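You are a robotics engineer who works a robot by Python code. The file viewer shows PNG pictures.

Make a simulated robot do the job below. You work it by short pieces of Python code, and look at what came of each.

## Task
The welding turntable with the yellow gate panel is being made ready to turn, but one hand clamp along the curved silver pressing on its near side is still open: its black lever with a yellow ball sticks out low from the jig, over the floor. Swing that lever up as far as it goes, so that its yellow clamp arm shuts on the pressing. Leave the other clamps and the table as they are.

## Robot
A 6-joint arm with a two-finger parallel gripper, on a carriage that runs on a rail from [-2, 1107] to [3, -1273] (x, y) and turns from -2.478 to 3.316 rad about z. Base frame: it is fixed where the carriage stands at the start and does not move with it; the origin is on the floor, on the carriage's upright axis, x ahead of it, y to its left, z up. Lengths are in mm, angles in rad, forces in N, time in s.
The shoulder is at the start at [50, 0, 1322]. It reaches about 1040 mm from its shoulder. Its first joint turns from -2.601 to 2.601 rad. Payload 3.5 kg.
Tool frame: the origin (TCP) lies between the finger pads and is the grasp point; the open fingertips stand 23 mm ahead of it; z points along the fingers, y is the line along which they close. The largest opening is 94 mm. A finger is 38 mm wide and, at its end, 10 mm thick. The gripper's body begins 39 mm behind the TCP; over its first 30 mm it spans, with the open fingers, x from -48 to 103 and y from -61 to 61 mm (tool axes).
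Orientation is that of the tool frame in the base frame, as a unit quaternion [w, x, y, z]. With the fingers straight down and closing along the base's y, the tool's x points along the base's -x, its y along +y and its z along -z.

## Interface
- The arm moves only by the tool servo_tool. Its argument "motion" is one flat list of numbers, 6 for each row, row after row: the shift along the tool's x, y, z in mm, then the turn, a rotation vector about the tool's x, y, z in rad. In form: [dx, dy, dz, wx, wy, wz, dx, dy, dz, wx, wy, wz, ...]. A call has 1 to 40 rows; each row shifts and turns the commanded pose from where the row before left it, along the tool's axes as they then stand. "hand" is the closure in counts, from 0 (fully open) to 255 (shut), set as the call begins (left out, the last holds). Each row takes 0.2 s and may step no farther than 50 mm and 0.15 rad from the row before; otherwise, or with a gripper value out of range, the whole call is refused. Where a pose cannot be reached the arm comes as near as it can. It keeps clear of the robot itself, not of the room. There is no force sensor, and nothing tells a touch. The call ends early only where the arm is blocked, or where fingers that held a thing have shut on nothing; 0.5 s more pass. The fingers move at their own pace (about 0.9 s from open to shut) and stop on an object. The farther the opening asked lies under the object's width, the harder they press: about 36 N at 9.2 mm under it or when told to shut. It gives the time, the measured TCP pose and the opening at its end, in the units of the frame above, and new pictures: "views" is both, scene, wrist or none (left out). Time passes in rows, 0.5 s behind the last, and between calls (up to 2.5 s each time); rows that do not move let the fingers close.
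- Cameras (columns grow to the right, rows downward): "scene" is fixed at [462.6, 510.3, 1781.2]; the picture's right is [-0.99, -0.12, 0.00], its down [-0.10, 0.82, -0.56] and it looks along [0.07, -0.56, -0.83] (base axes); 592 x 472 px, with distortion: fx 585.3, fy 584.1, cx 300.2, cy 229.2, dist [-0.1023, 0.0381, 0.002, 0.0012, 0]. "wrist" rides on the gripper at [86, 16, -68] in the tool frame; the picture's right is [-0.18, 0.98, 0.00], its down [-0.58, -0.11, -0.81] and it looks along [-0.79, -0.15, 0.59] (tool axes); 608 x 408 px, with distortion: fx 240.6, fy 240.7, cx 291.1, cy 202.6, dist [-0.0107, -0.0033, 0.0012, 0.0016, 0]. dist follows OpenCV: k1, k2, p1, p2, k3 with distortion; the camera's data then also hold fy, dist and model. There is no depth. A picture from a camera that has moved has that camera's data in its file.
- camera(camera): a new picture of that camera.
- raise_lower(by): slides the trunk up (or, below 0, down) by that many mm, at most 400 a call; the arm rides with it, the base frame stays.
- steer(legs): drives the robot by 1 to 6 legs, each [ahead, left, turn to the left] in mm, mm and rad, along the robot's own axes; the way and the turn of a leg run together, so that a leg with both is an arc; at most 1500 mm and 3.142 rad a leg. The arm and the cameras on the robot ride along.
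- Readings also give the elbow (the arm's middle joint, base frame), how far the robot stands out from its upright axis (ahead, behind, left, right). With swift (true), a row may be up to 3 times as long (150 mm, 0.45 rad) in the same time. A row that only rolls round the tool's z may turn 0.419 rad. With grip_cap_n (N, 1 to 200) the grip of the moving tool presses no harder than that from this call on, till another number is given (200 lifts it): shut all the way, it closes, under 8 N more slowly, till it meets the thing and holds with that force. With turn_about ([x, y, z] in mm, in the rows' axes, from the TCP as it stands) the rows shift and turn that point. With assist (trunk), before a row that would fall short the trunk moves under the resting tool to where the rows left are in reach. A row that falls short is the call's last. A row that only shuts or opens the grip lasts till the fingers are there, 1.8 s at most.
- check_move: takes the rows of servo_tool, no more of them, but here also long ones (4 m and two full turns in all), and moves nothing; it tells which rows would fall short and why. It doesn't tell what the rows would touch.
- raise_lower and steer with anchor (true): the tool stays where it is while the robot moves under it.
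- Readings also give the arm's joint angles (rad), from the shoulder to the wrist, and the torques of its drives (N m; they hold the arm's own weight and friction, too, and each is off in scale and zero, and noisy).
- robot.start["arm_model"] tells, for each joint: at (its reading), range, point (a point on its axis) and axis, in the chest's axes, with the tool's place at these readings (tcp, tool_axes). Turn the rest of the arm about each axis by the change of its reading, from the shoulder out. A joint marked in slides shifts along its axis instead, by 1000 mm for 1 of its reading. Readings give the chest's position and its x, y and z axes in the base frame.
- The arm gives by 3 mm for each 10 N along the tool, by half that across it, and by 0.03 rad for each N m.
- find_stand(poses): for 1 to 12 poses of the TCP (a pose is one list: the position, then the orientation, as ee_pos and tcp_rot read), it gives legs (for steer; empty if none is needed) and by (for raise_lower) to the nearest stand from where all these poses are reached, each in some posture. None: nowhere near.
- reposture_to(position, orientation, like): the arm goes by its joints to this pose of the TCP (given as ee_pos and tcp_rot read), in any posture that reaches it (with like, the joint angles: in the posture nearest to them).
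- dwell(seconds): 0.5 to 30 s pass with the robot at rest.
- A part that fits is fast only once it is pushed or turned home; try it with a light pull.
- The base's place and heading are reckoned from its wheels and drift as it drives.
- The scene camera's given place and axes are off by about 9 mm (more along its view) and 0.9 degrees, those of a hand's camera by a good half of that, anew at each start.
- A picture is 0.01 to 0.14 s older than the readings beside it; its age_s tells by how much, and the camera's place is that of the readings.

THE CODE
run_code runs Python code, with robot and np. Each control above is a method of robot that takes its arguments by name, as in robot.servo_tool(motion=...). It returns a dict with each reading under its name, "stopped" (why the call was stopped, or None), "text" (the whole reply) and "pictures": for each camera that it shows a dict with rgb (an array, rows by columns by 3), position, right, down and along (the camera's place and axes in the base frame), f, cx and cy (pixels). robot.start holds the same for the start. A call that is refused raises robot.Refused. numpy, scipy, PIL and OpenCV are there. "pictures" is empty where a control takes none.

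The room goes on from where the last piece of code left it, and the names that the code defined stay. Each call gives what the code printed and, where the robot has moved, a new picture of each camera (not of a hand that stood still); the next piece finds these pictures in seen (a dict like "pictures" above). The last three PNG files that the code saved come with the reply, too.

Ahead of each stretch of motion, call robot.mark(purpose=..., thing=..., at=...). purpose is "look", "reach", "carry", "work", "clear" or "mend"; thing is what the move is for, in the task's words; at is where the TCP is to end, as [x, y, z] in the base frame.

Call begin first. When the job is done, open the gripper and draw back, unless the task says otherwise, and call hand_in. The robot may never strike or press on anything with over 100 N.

Request:
begin()

```text
The code runs in /workdir/runs/start0.
clock: 0.0
ee_pos: [557.1, -104.8, 1150.2]
tcp_rot: [0.0, 0.0, 1.0, 0.0]
grip_width: 93.7
joint angles: [0.204, 0.0, 0.058, 0.058, 0.0, -1.571, -0.204]
joint torques: [0.0, -0.03, -0.25, 0.11, 0.0, -0.02, 0.02]
elbow: [460.2, -86.3, 1324.9]
trunk travel left (down, up): [-847.0, 123.0]
robot x, y, heading: [-0.6, -0.9, -0.004]
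stands out: [604.0, 287.0, 1318.0, 1483.0]
chest position: [0.0, -0.3, 1321.7]
chest axes: [[1.0, 0.0, 0.0], [0.0, 1.0, 0.0], [0.0, 0.0, 1.0]]
at 0 s; pictures: scene, wrist
```

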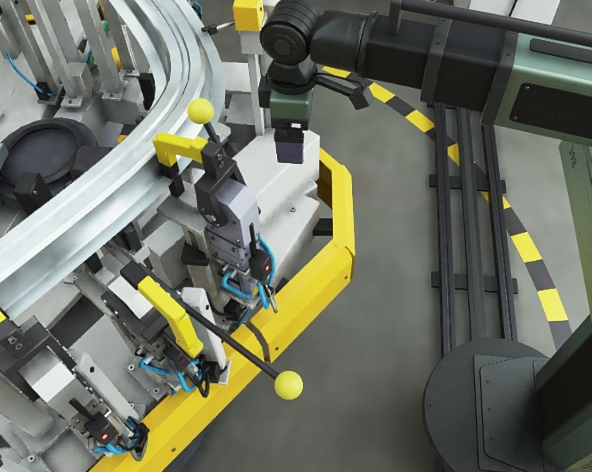

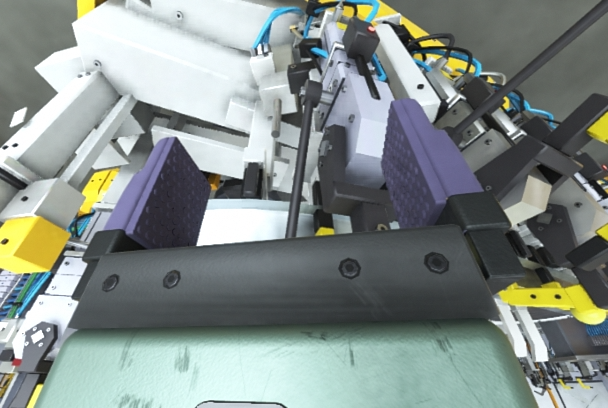

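```python
import cv2, json
from PIL import Image
s=robot.start
print({k:v for k,v in s.items() if k not in('pictures',)})
for k,p in s['pictures'].items():
    print(k,{a:b for a,b in p.items() if a!='rgb'})
im=Image.fromarray(s['pictures']['scene']['rgb'])
im.resize((592*2,472*2),Image.LANCZOS).save('s0.png')
im.crop((70,220,330,430)).resize((260*5,210*5),Image.LANCZOS).save('s0a.png')
im.crop((130,80,330,340)).resize((200*5,260*5),Image.LANCZOS).save('s0b.png')
```

```text
{'stopped': None, 'text': 'clock: 0.0\nee_pos: [557.1, -104.8, 1150.2]\ntcp_rot: [0.0, 0.0, 1.0, 0.0]\ngrip_width: 93.7\njoint angles: [0.204, 0.0, 0.058, 0.058, 0.0, -1.571, -0.204]\njoint torques: [0.0, -0.03, -0.25, 0.11, 0.0, -0.02, 0.02]\nelbow: [460.2, -86.3, 1324.9]\ntrunk travel left (down, up): [-847.0, 123.0]\nrobot x, y, heading: [-0.6, -0.9, -0.004]\nstands out: [604.0, 287.0, 1318.0, 1483.0]\nchest position: [0.0, -0.3, 1321.7]\nchest axes: [[1.0, 0.0, 0.0], [0.0, 1.0, 0.0], [0.0, 0.0, 1.0]]', 'clock': 0.0, 'ee_pos': [557.1, -104.8, 1150.2], 'tcp_rot': [0.0, 0.0, 1.0, 0.0], 'grip_width': 93.7, 'joint angles': [0.204, 0.0, 0.058, 0.058, 0.0, -1.571, -0.204], 'joint torques': [0.0, -0.03, -0.25, 0.11, 0.0, -0.02, 0.02], 'elbow': [460.2, -86.3, 1324.9], 'trunk travel left (down, up)': [-847.0, 123.0], 'robot x, y, heading': [-0.6, -0.9, -0.004], 'stands out': [604.0, 287.0, 1318.0, 1483.0], 'chest position': [0.0, -0.3, 1321.7], 'chest axes': [[1.0, 0.0, 0.0], [0.0, 1.0, 0.0], [0.0, 0.0, 1.0]], 'arm_model': {'at': [0.20473, 0.0, 0.05847, 0.05847, 0.00017, -1.56992, -0.2049], 'range': [[-2.56563, 2.56563], [0.0, 0.0], [0.0, 0.24435], [0.0, 0.24435], [-2.86234, 2.86234], [-2.00713, 2.00713], [-3.00197, 3.00197]], 'point': [[50.0, 0.0, -110.0], [50.0, 0.0, 0.0], [381.3, -68.8, 0.0], [458.1, -84.8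, 0.0], [458.1, -84.8, 0.0], [556.1, -105.1, 0.0], [556.1, -105.1, -65.0]], 'axis': [[0.0, 0.0, -1.0], [0.0, 0.0, 0.0], [0.9791, -0.2034, 0.0], [0.9791, -0.2034, 0.0], [0.9791, -0.2034, 0.0], [-0.2034, -0.9791, -0.0001], [0.0008, 0.0, -1.0]], 'slides': [False, False, True, True, False, False, False], 'tcp': [556.2, -105.1, -172.0], 'tool_axes': [[-1.0, -0.0001, -0.0008], [-0.0001, 1.0, 0.0], [0.0008, 0.0, -1.0]]}}
scene {'position': array([ 462.6,  510.3, 1781.2]), 'right': array([-0.9932, -0.1164,  0.    ]), 'down': array([-0.0962,  0.821 , -0.5627]), 'along': array([ 0.0655, -0.5589, -0.8267]), 'f': 585.3, 'cx': 300.2, 'cy': 229.2, 'fy': 584.1, 'dist': array([-0.1023,  0.0381,  0.002 ,  0.0012,  0.    ]), 'model': 'radial', 'age_s': 0.043}
wrist {'position': array([ 471.3,  -89. , 1218. ]), 'right': array([ 1.831e-01,  9.831e-01, -2.000e-04]), 'down': array([ 0.5807, -0.108 ,  0.8069]), 'along': array([ 0.7932, -0.1479, -0.5907]), 'f': 240.6, 'cx': 291.1, 'cy': 202.6, 'fy': 240.7, 'dist': array([-0.0107, -0.0033,  0.0012,  0.0016,  0.    ]), 'model': 'radial', 'age_s': 0.037}
at 0 s; pictures: s0.png, s0a.png, s0b.png
```

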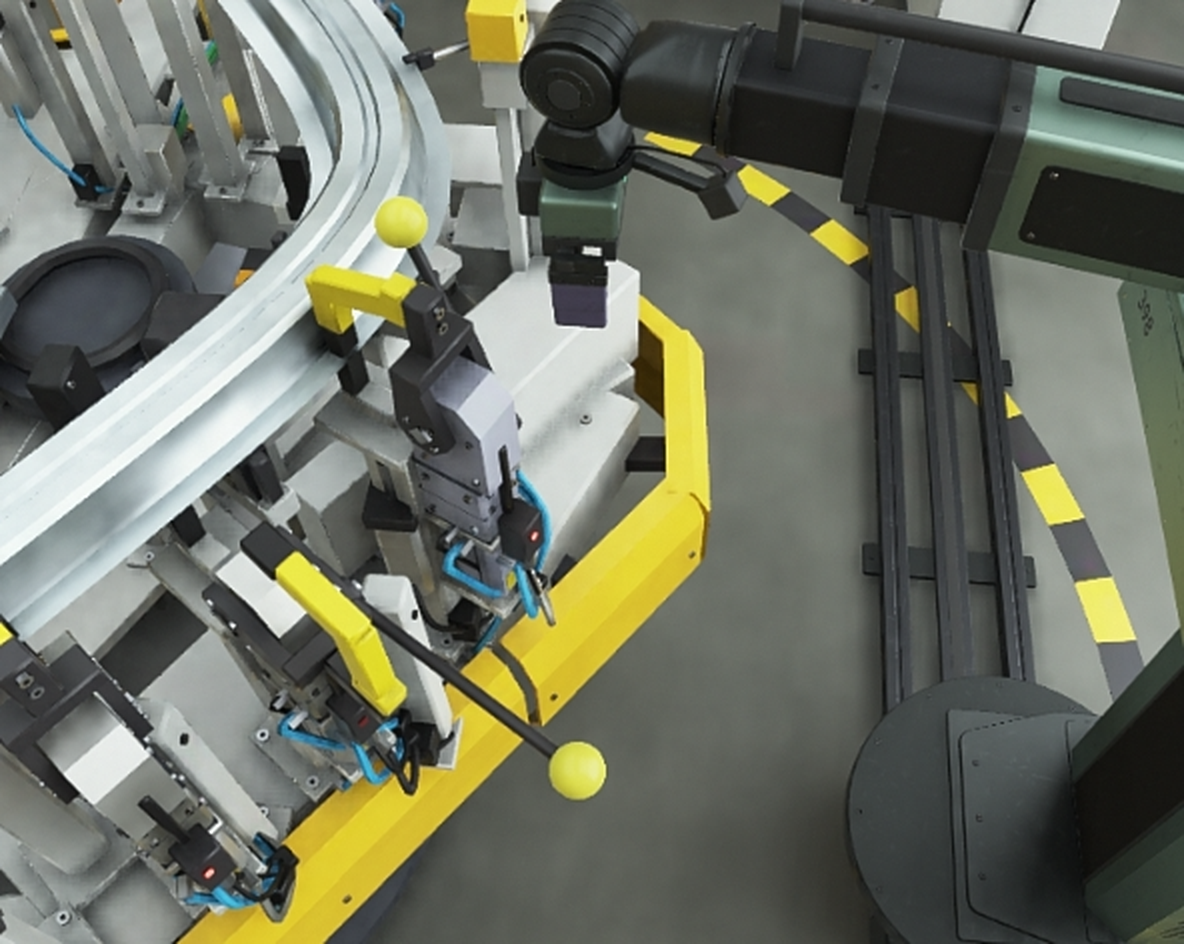

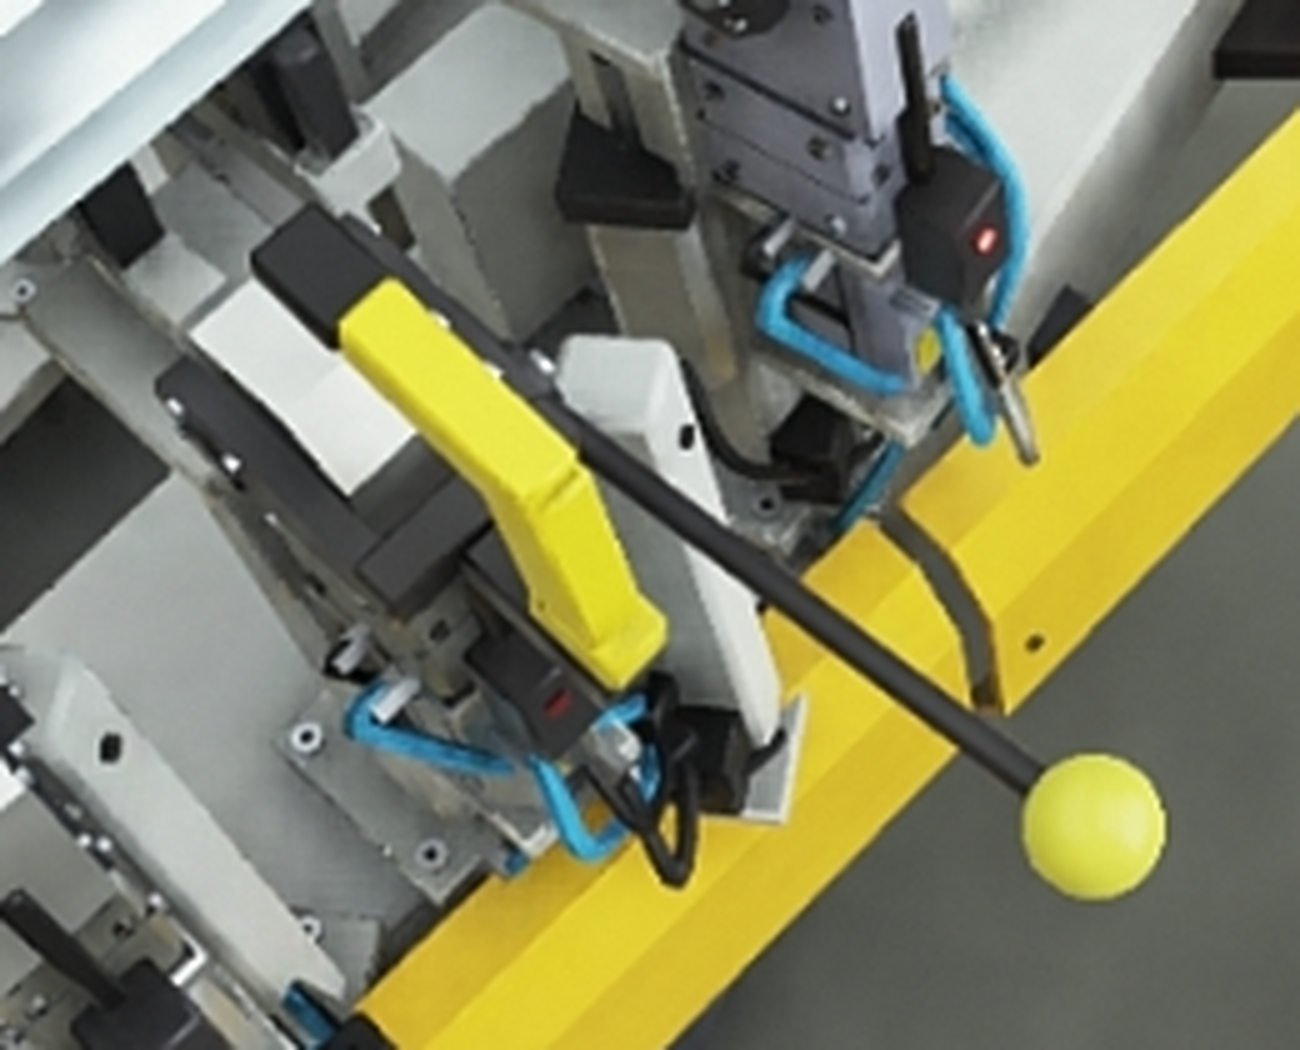

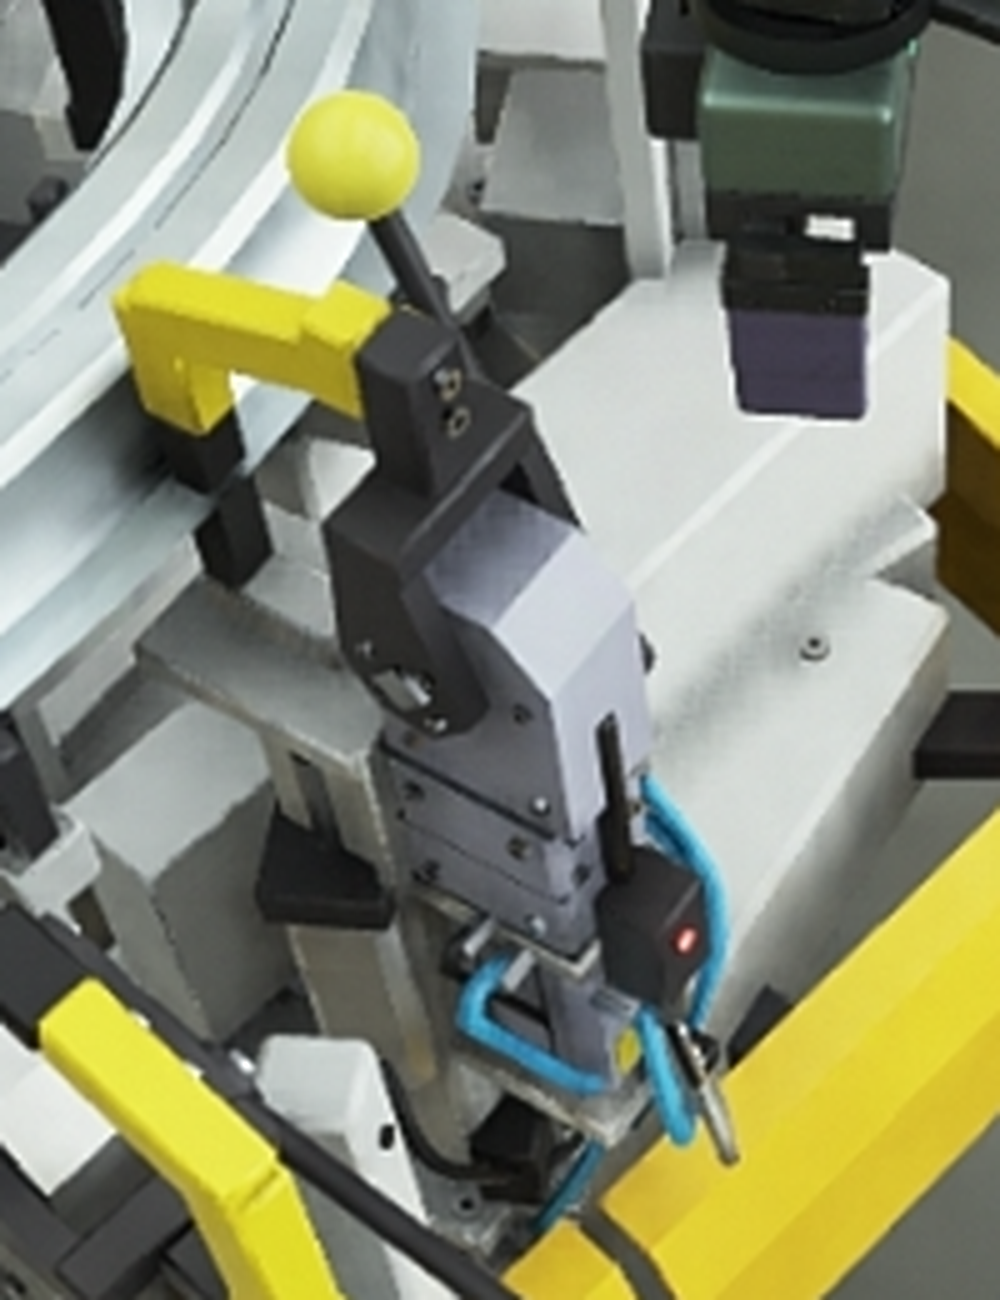

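```python
from scipy.spatial.transform import Rotation as Rot
S0=s['pictures']['scene']; W0=s['pictures']['wrist']
def Kmat(p): return np.array([[p['f'],0,p['cx']],[0,p['fy'],p['cy']],[0,0,1]])
def Rm(p):
    M=np.array([p['right'],p['down'],p['along']],float)
    u,_,vt=np.linalg.svd(M); return u@vt
def ray(p,u,v):
    x=cv2.undistortPoints(np.array([[[u,v]]],float),Kmat(p),np.array(p['dist']))[0,0]
    d=Rm(p).T@np.array([x[0],x[1],1]); return np.array(p['position'],float),d/np.linalg.norm(d)
def proj(p,X):
    X=np.atleast_2d(np.array(X,float)); c=(X-p['position'])@Rm(p).T
    return cv2.projectPoints(c,np.zeros(3),np.zeros(3),Kmat(p),np.array(p['dist']))[0][:,0]
def tri(*rs):
    A=np.zeros((3,3));b=np.zeros(3)
    for o,d in rs:
        M=np.eye(3)-np.outer(d,d);A+=M;b+=M@o
    X=np.linalg.solve(A,b)
    return X,[np.linalg.norm(np.cross(X-o,d)) for o,d in rs]
def atz(p,u,v,z):
    o,d=ray(p,u,v);return o+d*(z-o[2])/d[2]
def crop(p,box,k,name,grid=True,pts=None):
    im=Image.fromarray(p['rgb']).crop(box).resize(((box[2]-box[0])*k,(box[3]-box[1])*k),Image.BICUBIC)
    a=np.array(im).copy()
    if grid:
        for u in range((box[0]//20+1)*20,box[2],20):
            x=int((u-box[0]+.5)*k);cv2.line(a,(x,0),(x,10),(255,0,0),1);cv2.putText(a,str(u),(x-12,22),0,.4,(255,0,0),1)
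            for v in range((box[1]//20+1)*20,box[3],20):
                y=int((v-box[1]+.5)*k);cv2.circle(a,(x,y),1,(255,0,0),-1)
        for v in range((box[1]//20+1)*20,box[3],20):
            y=int((v-box[1]+.5)*k);cv2.line(a,(0,y),(10,y),(255,0,0),1);cv2.putText(a,str(v),(12,y+4),0,.4,(255,0,0),1)
    if pts is not None:
        for u,v in pts:
            if abs(u)<5000 and abs(v)<5000: cv2.circle(a,(int((u-box[0]+.5)*k),int((v-box[1]+.5)*k)),3,(255,0,255),-1)
    Image.fromarray(a).save(name)
crop(W0,(0,0,608,408),2,'w0.png',False)
crop(W0,(400,0,608,220),6,'w0a.png')
crop(W0,(240,0,440,250),5,'w0b.png')
for (u,v) in [(288.5,385),(200.3,110.6)]:
    a=S0['rgb'].astype(int); m=((a[...,0]+a[...,1])/2-a[...,2]>55).astype(np.uint8)
    n,l,st,c=cv2.connectedComponentsWithStats(m); i=l[int(v),int(u)]; print(st[i],c[i],2*np.sqrt(st[i,4]/np.pi),ray(S0,*c[i]))
```

```text
[275 371  28  29 655] [288.3740458  384.83816794] 28.878571671769564 (array([ 462.6,  510.3, 1781.2]), array([ 0.05793986, -0.32496799, -0.9439485 ]))
[187  98  27  26 539] [200.08163265 110.79591837] 26.196872229566885 (array([ 462.6,  510.3, 1781.2]), array([ 0.24786818, -0.68272399, -0.68734948]))
at 0 s; pictures: w0.png, w0a.png, w0b.png
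```

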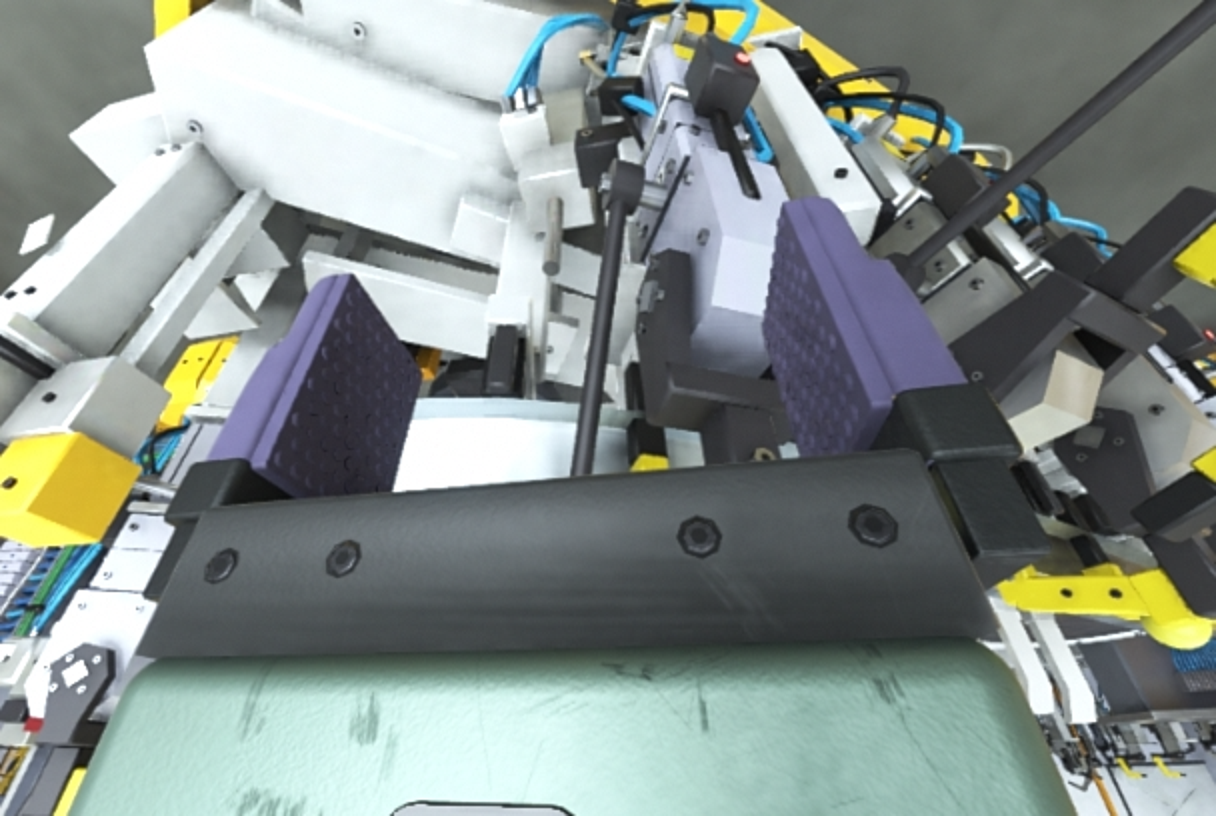

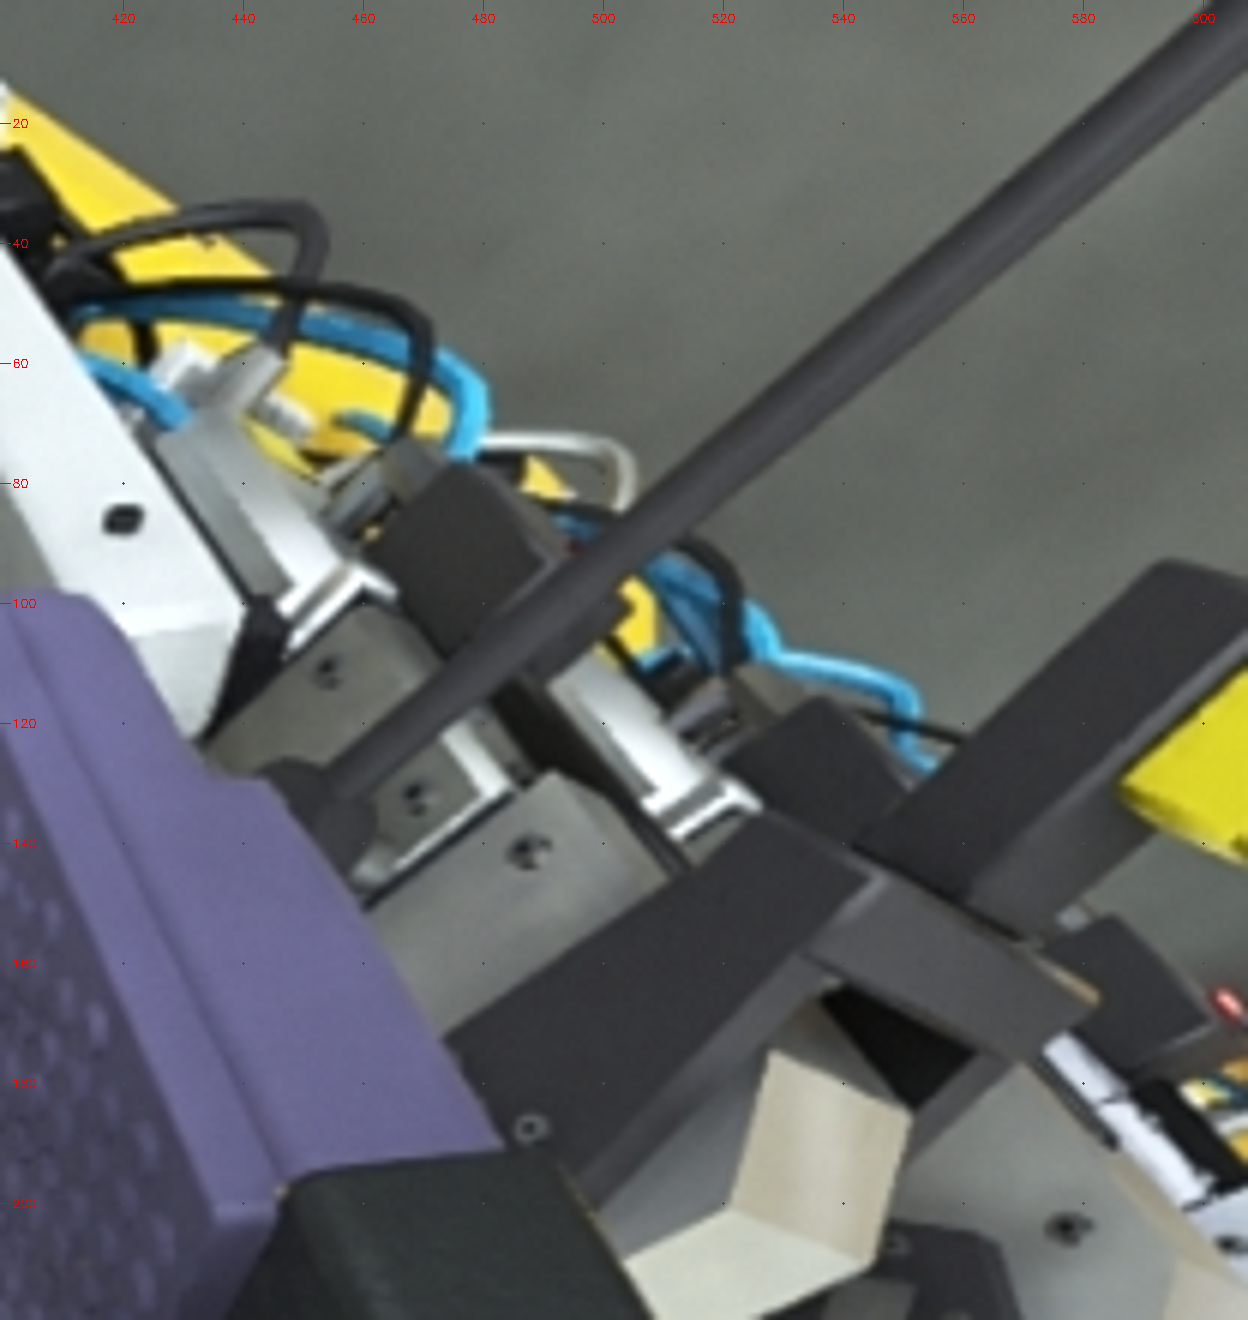

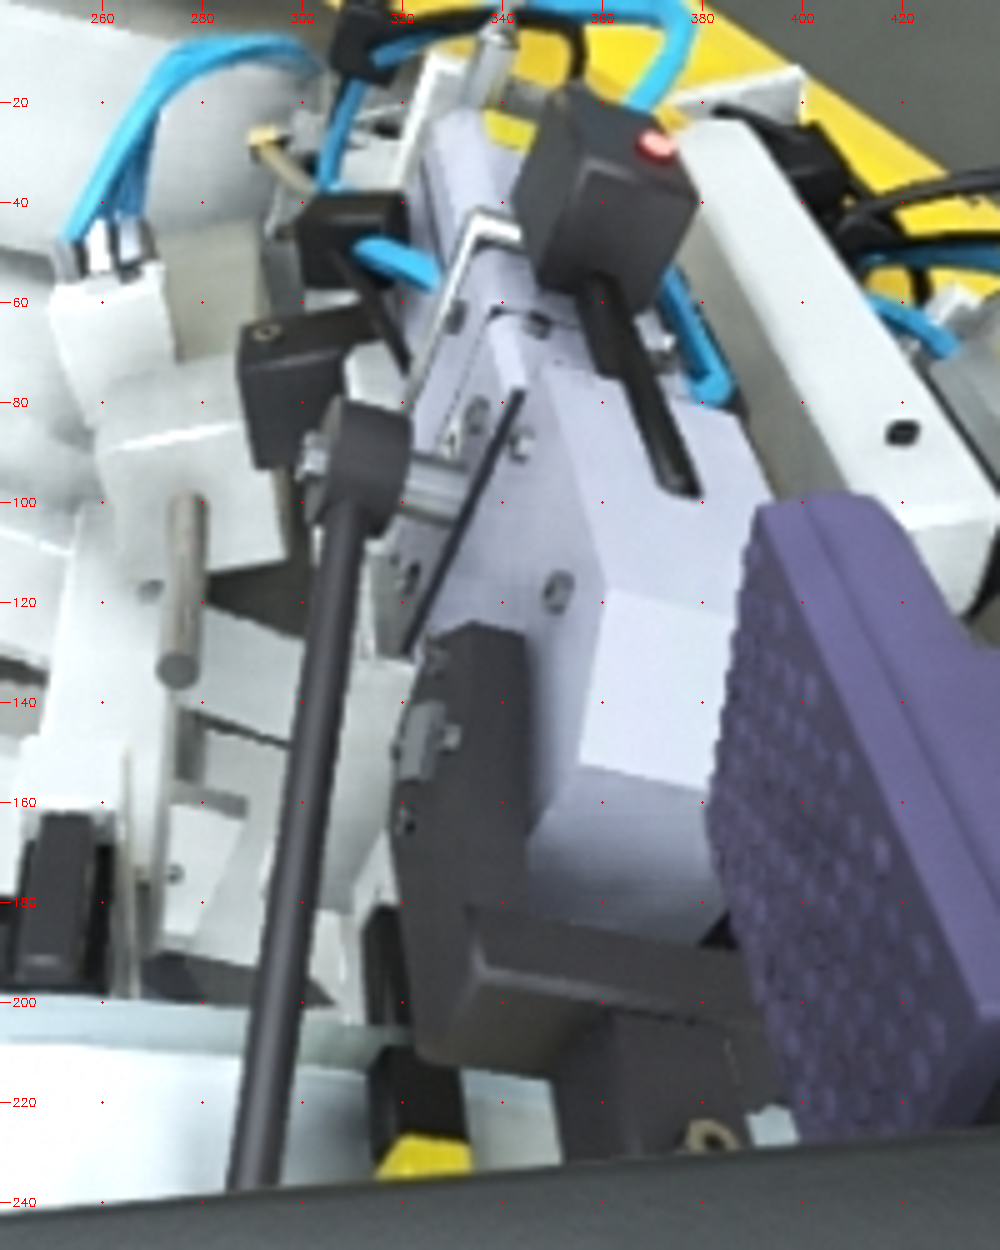

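```python
def plane(p,a,b):
    o,d1=ray(p,*a);_,d2=ray(p,*b);n=np.cross(d1,d2);return o,n/np.linalg.norm(n)
def isect(r,pl):
    o,d=r;q,n=pl;return o+d*((q-o)@n)/(d@n)
plW=plane(W0,(459,125.5),(596,12.5))
plS=plane(S0,(288.4,384.8),(189.5,311.5))
ball=isect(ray(S0,288.4,384.8),plW);print('ball',ball,np.linalg.norm(ball-S0['position'])*28.3/585)
print('mid',isect(ray(S0,189.5,311.5),plW))
hub=isect(ray(W0,450,134),plS);print('hub',hub,np.linalg.norm(hub-ball),proj(S0,hub))
plW2=plane(W0,(309,104),(290,235))
plS2=plane(S0,(200.1,110.8),(216,140))
b2=isect(ray(S0,200.1,110.8),plW2);h2=isect(ray(W0,311,92),plS2)
print(b2,h2,np.linalg.norm(b2-h2),np.linalg.norm(b2-S0['position'])*26/585)
print('led',tri(ray(S0,267,267.5),ray(W0,370.5,28.5)))
print('hole',tri(ray(S0,207,306.7),ray(W0,420,86)))
print('led2',tri(ray(S0,181,360.3),ray(W0,495,91)))
print('led3',tri(ray(S0,104.3,436.3),ray(W0,604,166.5)))
crop(S0,(90,245,240,400),8,'a.png')
crop(S0,(150,95,290,320),6,'b.png')
```

```text
ball [513.37004834 225.31410946 953.56828552] 42.41587662054932
mid [686.60030247 119.19017684 938.24297261]
hub [727.75749022  94.40088486 935.97765506] 251.812783412777 [[168.47488337 295.73690886]]
[ 697.63103656 -137.14520681 1129.36235376] [620.8726839  -93.65558415 951.51364932] 198.52796692933492 42.147705027328435
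led (array([589.13844834, -13.60994977, 877.81888914]), [np.float64(5.875444182123017), np.float64(5.87544418212315)])
hole (array([683.70776876,  68.39180699, 863.51278177]), [np.float64(6.1106836324295015), np.float64(6.110683632429707)])
led2 (array([704.35457675, 175.32403495, 873.96564633]), [np.float64(6.205291752115925), np.float64(6.20529175211577)])
led3 (array([777.50803825, 323.63071027, 964.22553396]), [np.float64(21.655659456891684), np.float64(21.655659456891883)])
at 0 s; pictures: a.png, b.png
```

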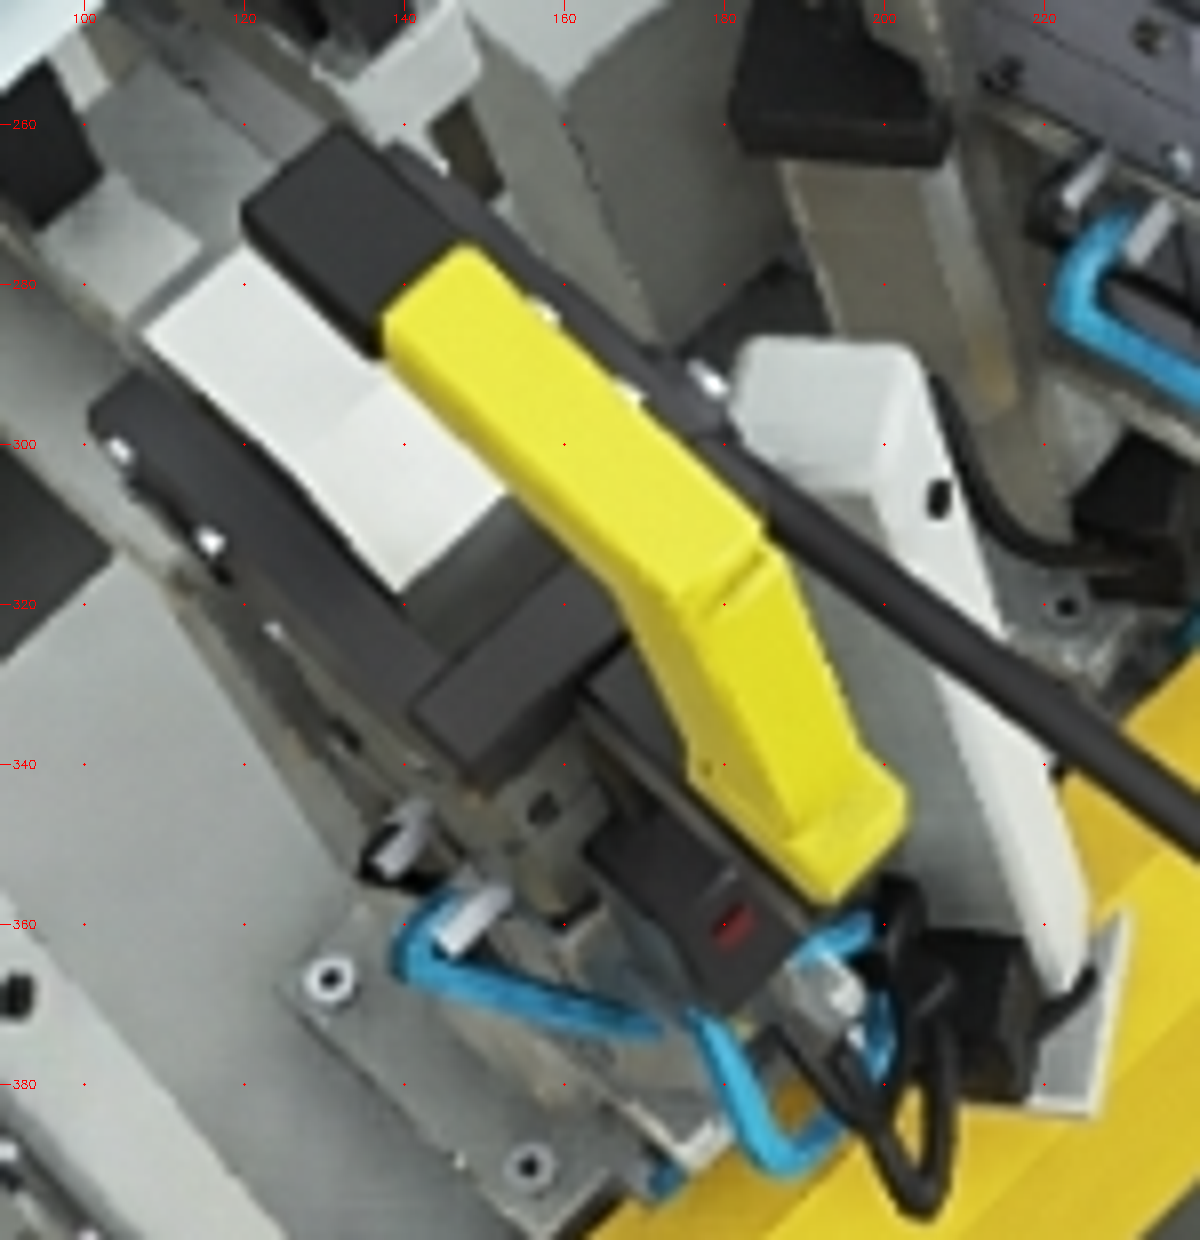

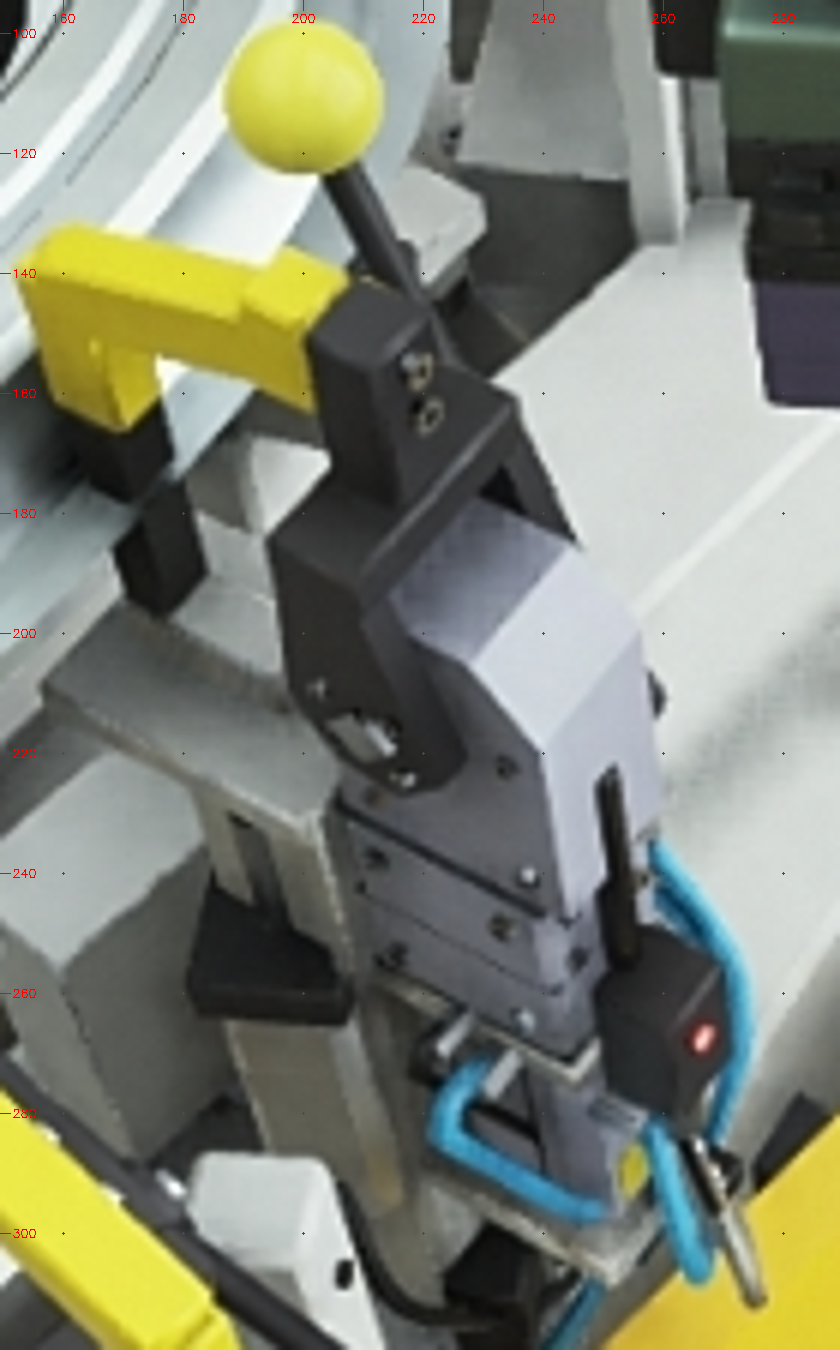

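```python
def q2R(q): return Rot.from_quat([q[1],q[2],q[3],q[0]]).as_matrix()
def R2q(R):
    q=Rot.from_matrix(R).as_quat();return [q[3],q[0],q[1],q[2]]
def rows(p0,R0,poses):
    out=[]
    for p,R in poses:
        out+=list(R0.T@(p-p0))+list(Rot.from_matrix(R0.T@R).as_rotvec());p0,R0=p,R
    return [float(x) for x in out]
Z=np.array([0,0,1.])
out=ball-hub;out[2]=0;out/=np.linalg.norm(out);ax=np.cross(out,Z)
print(out,ax)
def Rtool(pitch,out=out):
    ax=np.cross(out,Z);z=-out*np.cos(pitch)-Z*np.sin(pitch);return np.array([np.cross(ax,z),ax,z]).T
P0=np.array(s['ee_pos']);R0=q2R(s['tcp_rot'])
print(robot.check_move(motion=[0,0,200,0,0,0])['text'])
print(robot.check_move(motion=[0,0,-100,0,0,0])['text'])
d=np.radians
for p1,p2 in[(5,115),(15,105),(30,100)]:
    ps=[(ball-80*Rtool(d(p1))[:,2],Rtool(d(p1)))]
    for t in np.linspace(0,1,12):
        a=d(4+116*t);ps.append((hub+252*(out*np.cos(a)+Z*np.sin(a)),Rtool(d(p1+(p2-p1)*t))))
    print(p1,p2,robot.check_move(motion=rows(P0,R0,ps))['text'])
```

```text
[-0.85346126  0.5211563   0.        ] [ 0.5211563   0.85346126 -0.        ]
would fall short: row 1 (row 1: the arm can't take that pose from this posture; short by 199.0 mm and 0.0 rad; the last pose is in reach with the trunk moved by -200.0 mm; with assist the robot looks for a place from which the rows are in reach)
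would fall short: row 1 (row 1: the arm can't take that pose from this posture; short by 101.0 mm and 0.0 rad; the last pose is in reach with the trunk moved by 100.0 mm; with assist the robot looks for a place from which the rows are in reach)
5 115 would fall short: row 1, 2, 3, 4, 5, 6, 7, 8, 9, 10, 11, 12, 13 (row 1: the arm can't take that pose from this posture; short by 430.0 mm and 1.553 rad; no clear posture reaches the last pose from here; with assist the robot looks for a place from which the rows are in reach)
15 105 would fall short: row 1, 2, 3, 4, 5, 6, 7, 8, 9, 10, 11, 12, 13 (row 1: the arm can't take that pose from this posture; short by 422.0 mm and 1.396 rad; another posture of the arm reaches the last pose; with assist the robot looks for a place from which the rows are in reach)
30 100 would fall short: row 1, 2, 3, 4, 5, 6, 7, 8, 9, 10, 11, 12, 13 (row 1: the arm can't take that pose from this posture; short by 409.0 mm and 1.169 rad; no clear posture reaches the last pose from here; it does with the tool turned by [0.052, -0.244, -0.035] rad about the base axes; with assist the robot looks for a place from which the rows are in reach)
at 0 s; pictures: scene, wrist
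```

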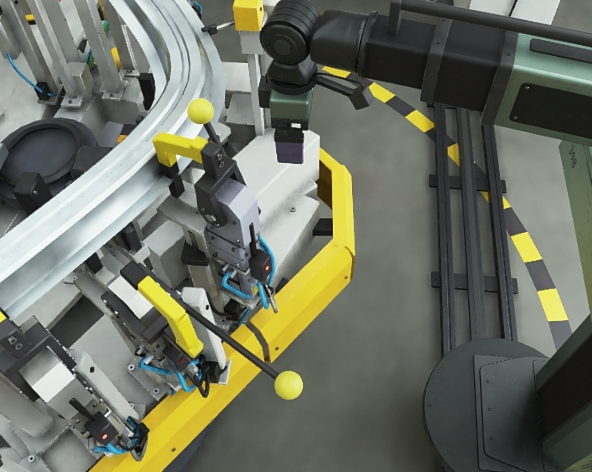

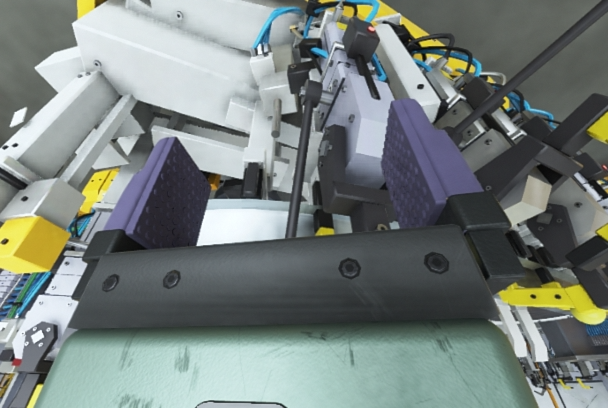

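```python
for dz in(3,5,10,20,40,-10,-40):
    print(dz,robot.check_move(motion=[0,0,dz,0,0,0])['text'])
print(robot.check_move(motion=[0,0,5,0,0,0]*30))
print(robot.check_move(motion=[0,0,2,0,0,0]*30))
print(robot.check_move(motion=[0,20,0,0,0,0]*10))
print([a for a in dir(robot) if not a.startswith('_')])
```

```text
3 every row is in reach
5 would fall short: row 1 (row 1: the arm can't take that pose from this posture; short by 5.0 mm and 0.0 rad; no clear posture reaches the last pose from here; with assist the robot looks for a place from which the rows are in reach)
10 would fall short: row 1 (row 1: the arm can't take that pose from this posture; short by 10.0 mm and 0.0 rad; no clear posture reaches the last pose from here; with assist the robot looks for a place from which the rows are in reach)
20 would fall short: row 1 (row 1: the arm can't take that pose from this posture; short by 20.0 mm and 0.0 rad; no clear posture reaches the last pose from here; with assist the robot looks for a place from which the rows are in reach)
40 would fall short: row 1 (row 1: the arm can't take that pose from this posture; short by 39.0 mm and 0.0 rad; no clear posture reaches the last pose from here; with assist the robot looks for a place from which the rows are in reach)
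-10 would fall short: row 1 (row 1: the arm can't take that pose from this posture; short by 10.0 mm and 0.0 rad; no clear posture reaches the last pose from here; with assist the robot looks for a place from which the rows are in reach)
-40 would fall short: row 1 (row 1: the arm can't take that pose from this posture; short by 41.0 mm and 0.0 rad; no clear posture reaches the last pose from here; with assist the robot looks for a place from which the rows are in reach)
{'stopped': None, 'text': "would fall short: row 1, 2, 3, 4, 5, 6, 7, 8, 9, 10, 11, 12, 13, 14, 15, 16, 17, 18, 19, 20, 21, 22, 23, 24, 25, 26, 27, 28, 29, 30 (row 1: the arm can't take that pose from this posture; short by 5.0 mm and 0.0 rad; the last pose is in reach with the trunk moved by -150.0 mm; with assist the robot looks for a place from which the rows are in reach)", 'would fall short': "row 1, 2, 3, 4, 5, 6, 7, 8, 9, 10, 11, 12, 13, 14, 15, 16, 17, 18, 19, 20, 21, 22, 23, 24, 25, 26, 27, 28, 29, 30 (row 1: the arm can't take that pose from this posture; short by 5.0 mm and 0.0 rad; the last pose is in reach with the trunk moved by -150.0 mm; with assist the robot looks for a place from which the rows are in reach)", 'pictures': {}}
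{'stopped': None, 'text': "would fall short: row 2, 4, 6, 8, 10, 12, 14, 16, 18, 20, 22, 24, 26, 28, 30 (row 2: the arm can't take that pose from this posture; short by 4.0 mm and 0.0 rad; no clear posture reaches the last pose from here; with assist the robot looks for a place from which the rows are in reach)", 'would fall short': "row 2, 4, 6, 8, 10, 12, 14, 16, 18, 20, 22, 24, 26, 28, 30 (row 2: the arm can't take that pose from this posture; short by 4.0 mm and 0.0 rad; no clear posture reaches the last pose from here; with assist the robot looks for a place from which the rows are in reach)", 'pictures': {}}
{'stopped': None, 'text': 'every row is in reach', 'every row is in reach': '', 'pictures': {}}
['Refused', 'start']
at 0 s; pictures: scene, wrist
```

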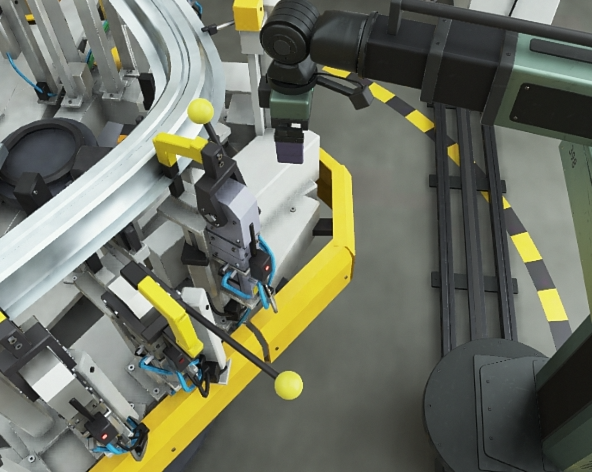

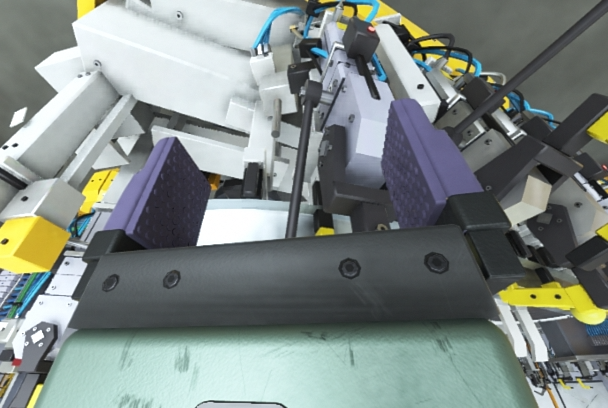

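```python
def Rdown(psi): return Rot.from_rotvec([0,0,psi]).as_matrix()@np.diag([-1.,1,-1])
cam_t=R0.T@(W0['position']-P0); cam_R=Rm(W0)@R0
def wcam(p,R):
    c=dict(W0);M=cam_R@R.T;c.update(position=p+R@cam_t,right=M[0],down=M[1],along=M[2]);return c
for t in(.3,.4,.5,.6,.7,1):
    p=P0+(np.array([513,225,P0[2]])-P0)*t
    for psi in (149*t-15,149*t):
        print(t,round(psi),p.round(),proj(wcam(p,Rdown(d(psi))),[hub,ball,h2,b2]).round().tolist())
print('yellow corner',tri(ray(S0,202,345),ray(W0,607,112)))
print('fork top nb',tri(ray(S0,220.5,163.5),ray(W0,382,228)))
```

```text
0.3 30 [ 544.   -6. 1150.] [[312.0, 170.0], [497.0, 82.0], [193.0, 78.0], [90.0, 250.0]]
0.3 45 [ 544.   -6. 1150.] [[279.0, 171.0], [452.0, 126.0], [176.0, 49.0], [16.0, 219.0]]
0.4 45 [ 539.   27. 1150.] [[261.0, 165.0], [435.0, 115.0], [140.0, 33.0], [-43.0, 208.0]]
0.4 60 [ 539.   27. 1150.] [[229.0, 156.0], [399.0, 143.0], [125.0, -18.0], [-155.0, 141.0]]
0.5 60 [ 535.   60. 1150.] [[210.0, 145.0], [386.0, 129.0], [80.0, -52.0], [-166.0, 123.0]]
0.5 74 [ 535.   60. 1150.] [[177.0, 125.0], [357.0, 146.0], [74.0, -134.0], [8878.0, 3258.0]]
0.6 74 [ 531.   93. 1150.] [[155.0, 107.0], [347.0, 130.0], [30.0, -183.0], [1221900.0, 480129.0]]
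0.6 89 [ 531.   93. 1150.] [[121.0, 68.0], [322.0, 139.0], [106.0, -190.0], [-13963.0, -9000.0]]
0.7 89 [ 526.  126. 1150.] [[95.0, 38.0], [317.0, 119.0], [587.0, 803.0], [-276.0, -192.0]]
0.7 104 [ 526.  126. 1150.] [[63.0, -30.0], [296.0, 122.0], [2867.0, 9726.0], [607.0, 575.0]]
1 134 [ 513.  225. 1150.] [[2266.0, 5904.0], [291.0, 32.0], [24650.0, -100525.0], [239.0, 502.0]]
1 149 [ 513.  225. 1150.] [[5662.0, 38936.0], [291.0, 32.0], [85593031.0, -172122772.0], [105.0, 510.0]]
yellow corner (array([ 649.2114283 ,  195.48320362, 1006.26139337]), [np.float64(10.336133775076082), np.float64(10.33613377507602)])
fork top nb (array([ 649.15061897,  -45.94489305, 1117.78835023]), [np.float64(3.1310010939923014), np.float64(3.1310010939923085)])
at 0 s; pictures: none, as the robot has not moved
```

```python
def ease(n): 
    t=np.arange(1,n+1)/n; return t*t*(3-2*t)
cmdP,cmdR=P0.copy(),R0.copy()
log=[]
def go(poses,**kw):
    global cmdP,cmdR,last
    r=robot.servo_tool(motion=rows(cmdP,cmdR,poses),**kw);cmdP,cmdR=poses[-1];last=r;log.append(r);print(r['text']);return r
P1=np.array([528,27,P0[2]]);psi1=d(48)
ps=[(P0+(P1-P0)*t+np.array([-8,0,0])*np.sin(np.pi*t),Rdown(psi1*t)) for t in ease(9)]
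print(robot.check_move(motion=rows(cmdP,cmdR,ps))['text'])
robot.mark(purpose='reach',thing='yellow ball of the open clamp lever',at=[513,225,954])
r=go(ps,views='both');W1=r['pictures']['wrist'];S1=r['pictures']['scene']
crop(W1,(0,0,608,408),2,'a.png',False)
crop(W1,(200,60,480,260),5,'b.png')
```

```text
every row is in reach
clock: 2.2
ee_pos: [526.6, 26.5, 1149.7]
tcp_rot: [0.0, -0.408, 0.913, -0.004]
grip_width: 93.7
joint angles: [-0.059, 0.0, 0.038, 0.038, -0.003, -1.569, -0.78]
joint torques: [0.34, -0.04, -0.17, -0.19, 0.06, 0.03, 0.0]
elbow: [425.7, 24.5, 1322.1]
joints allow a turn about the tool's z of: [3.665, -2.094]
trunk travel left (down, up): [-847.0, 123.0]
robot x, y, heading: [-0.6, -0.9, -0.004]
stands out: [586.0, 287.0, 1318.0, 1483.0]
chest position: [0.0, -0.3, 1321.7]
chest axes: [[1.0, 0.0, 0.0], [0.0, 1.0, 0.0], [0.0, 0.0, 1.0]]
at 2 s; pictures: scene, wrist, a.png, b.png
```

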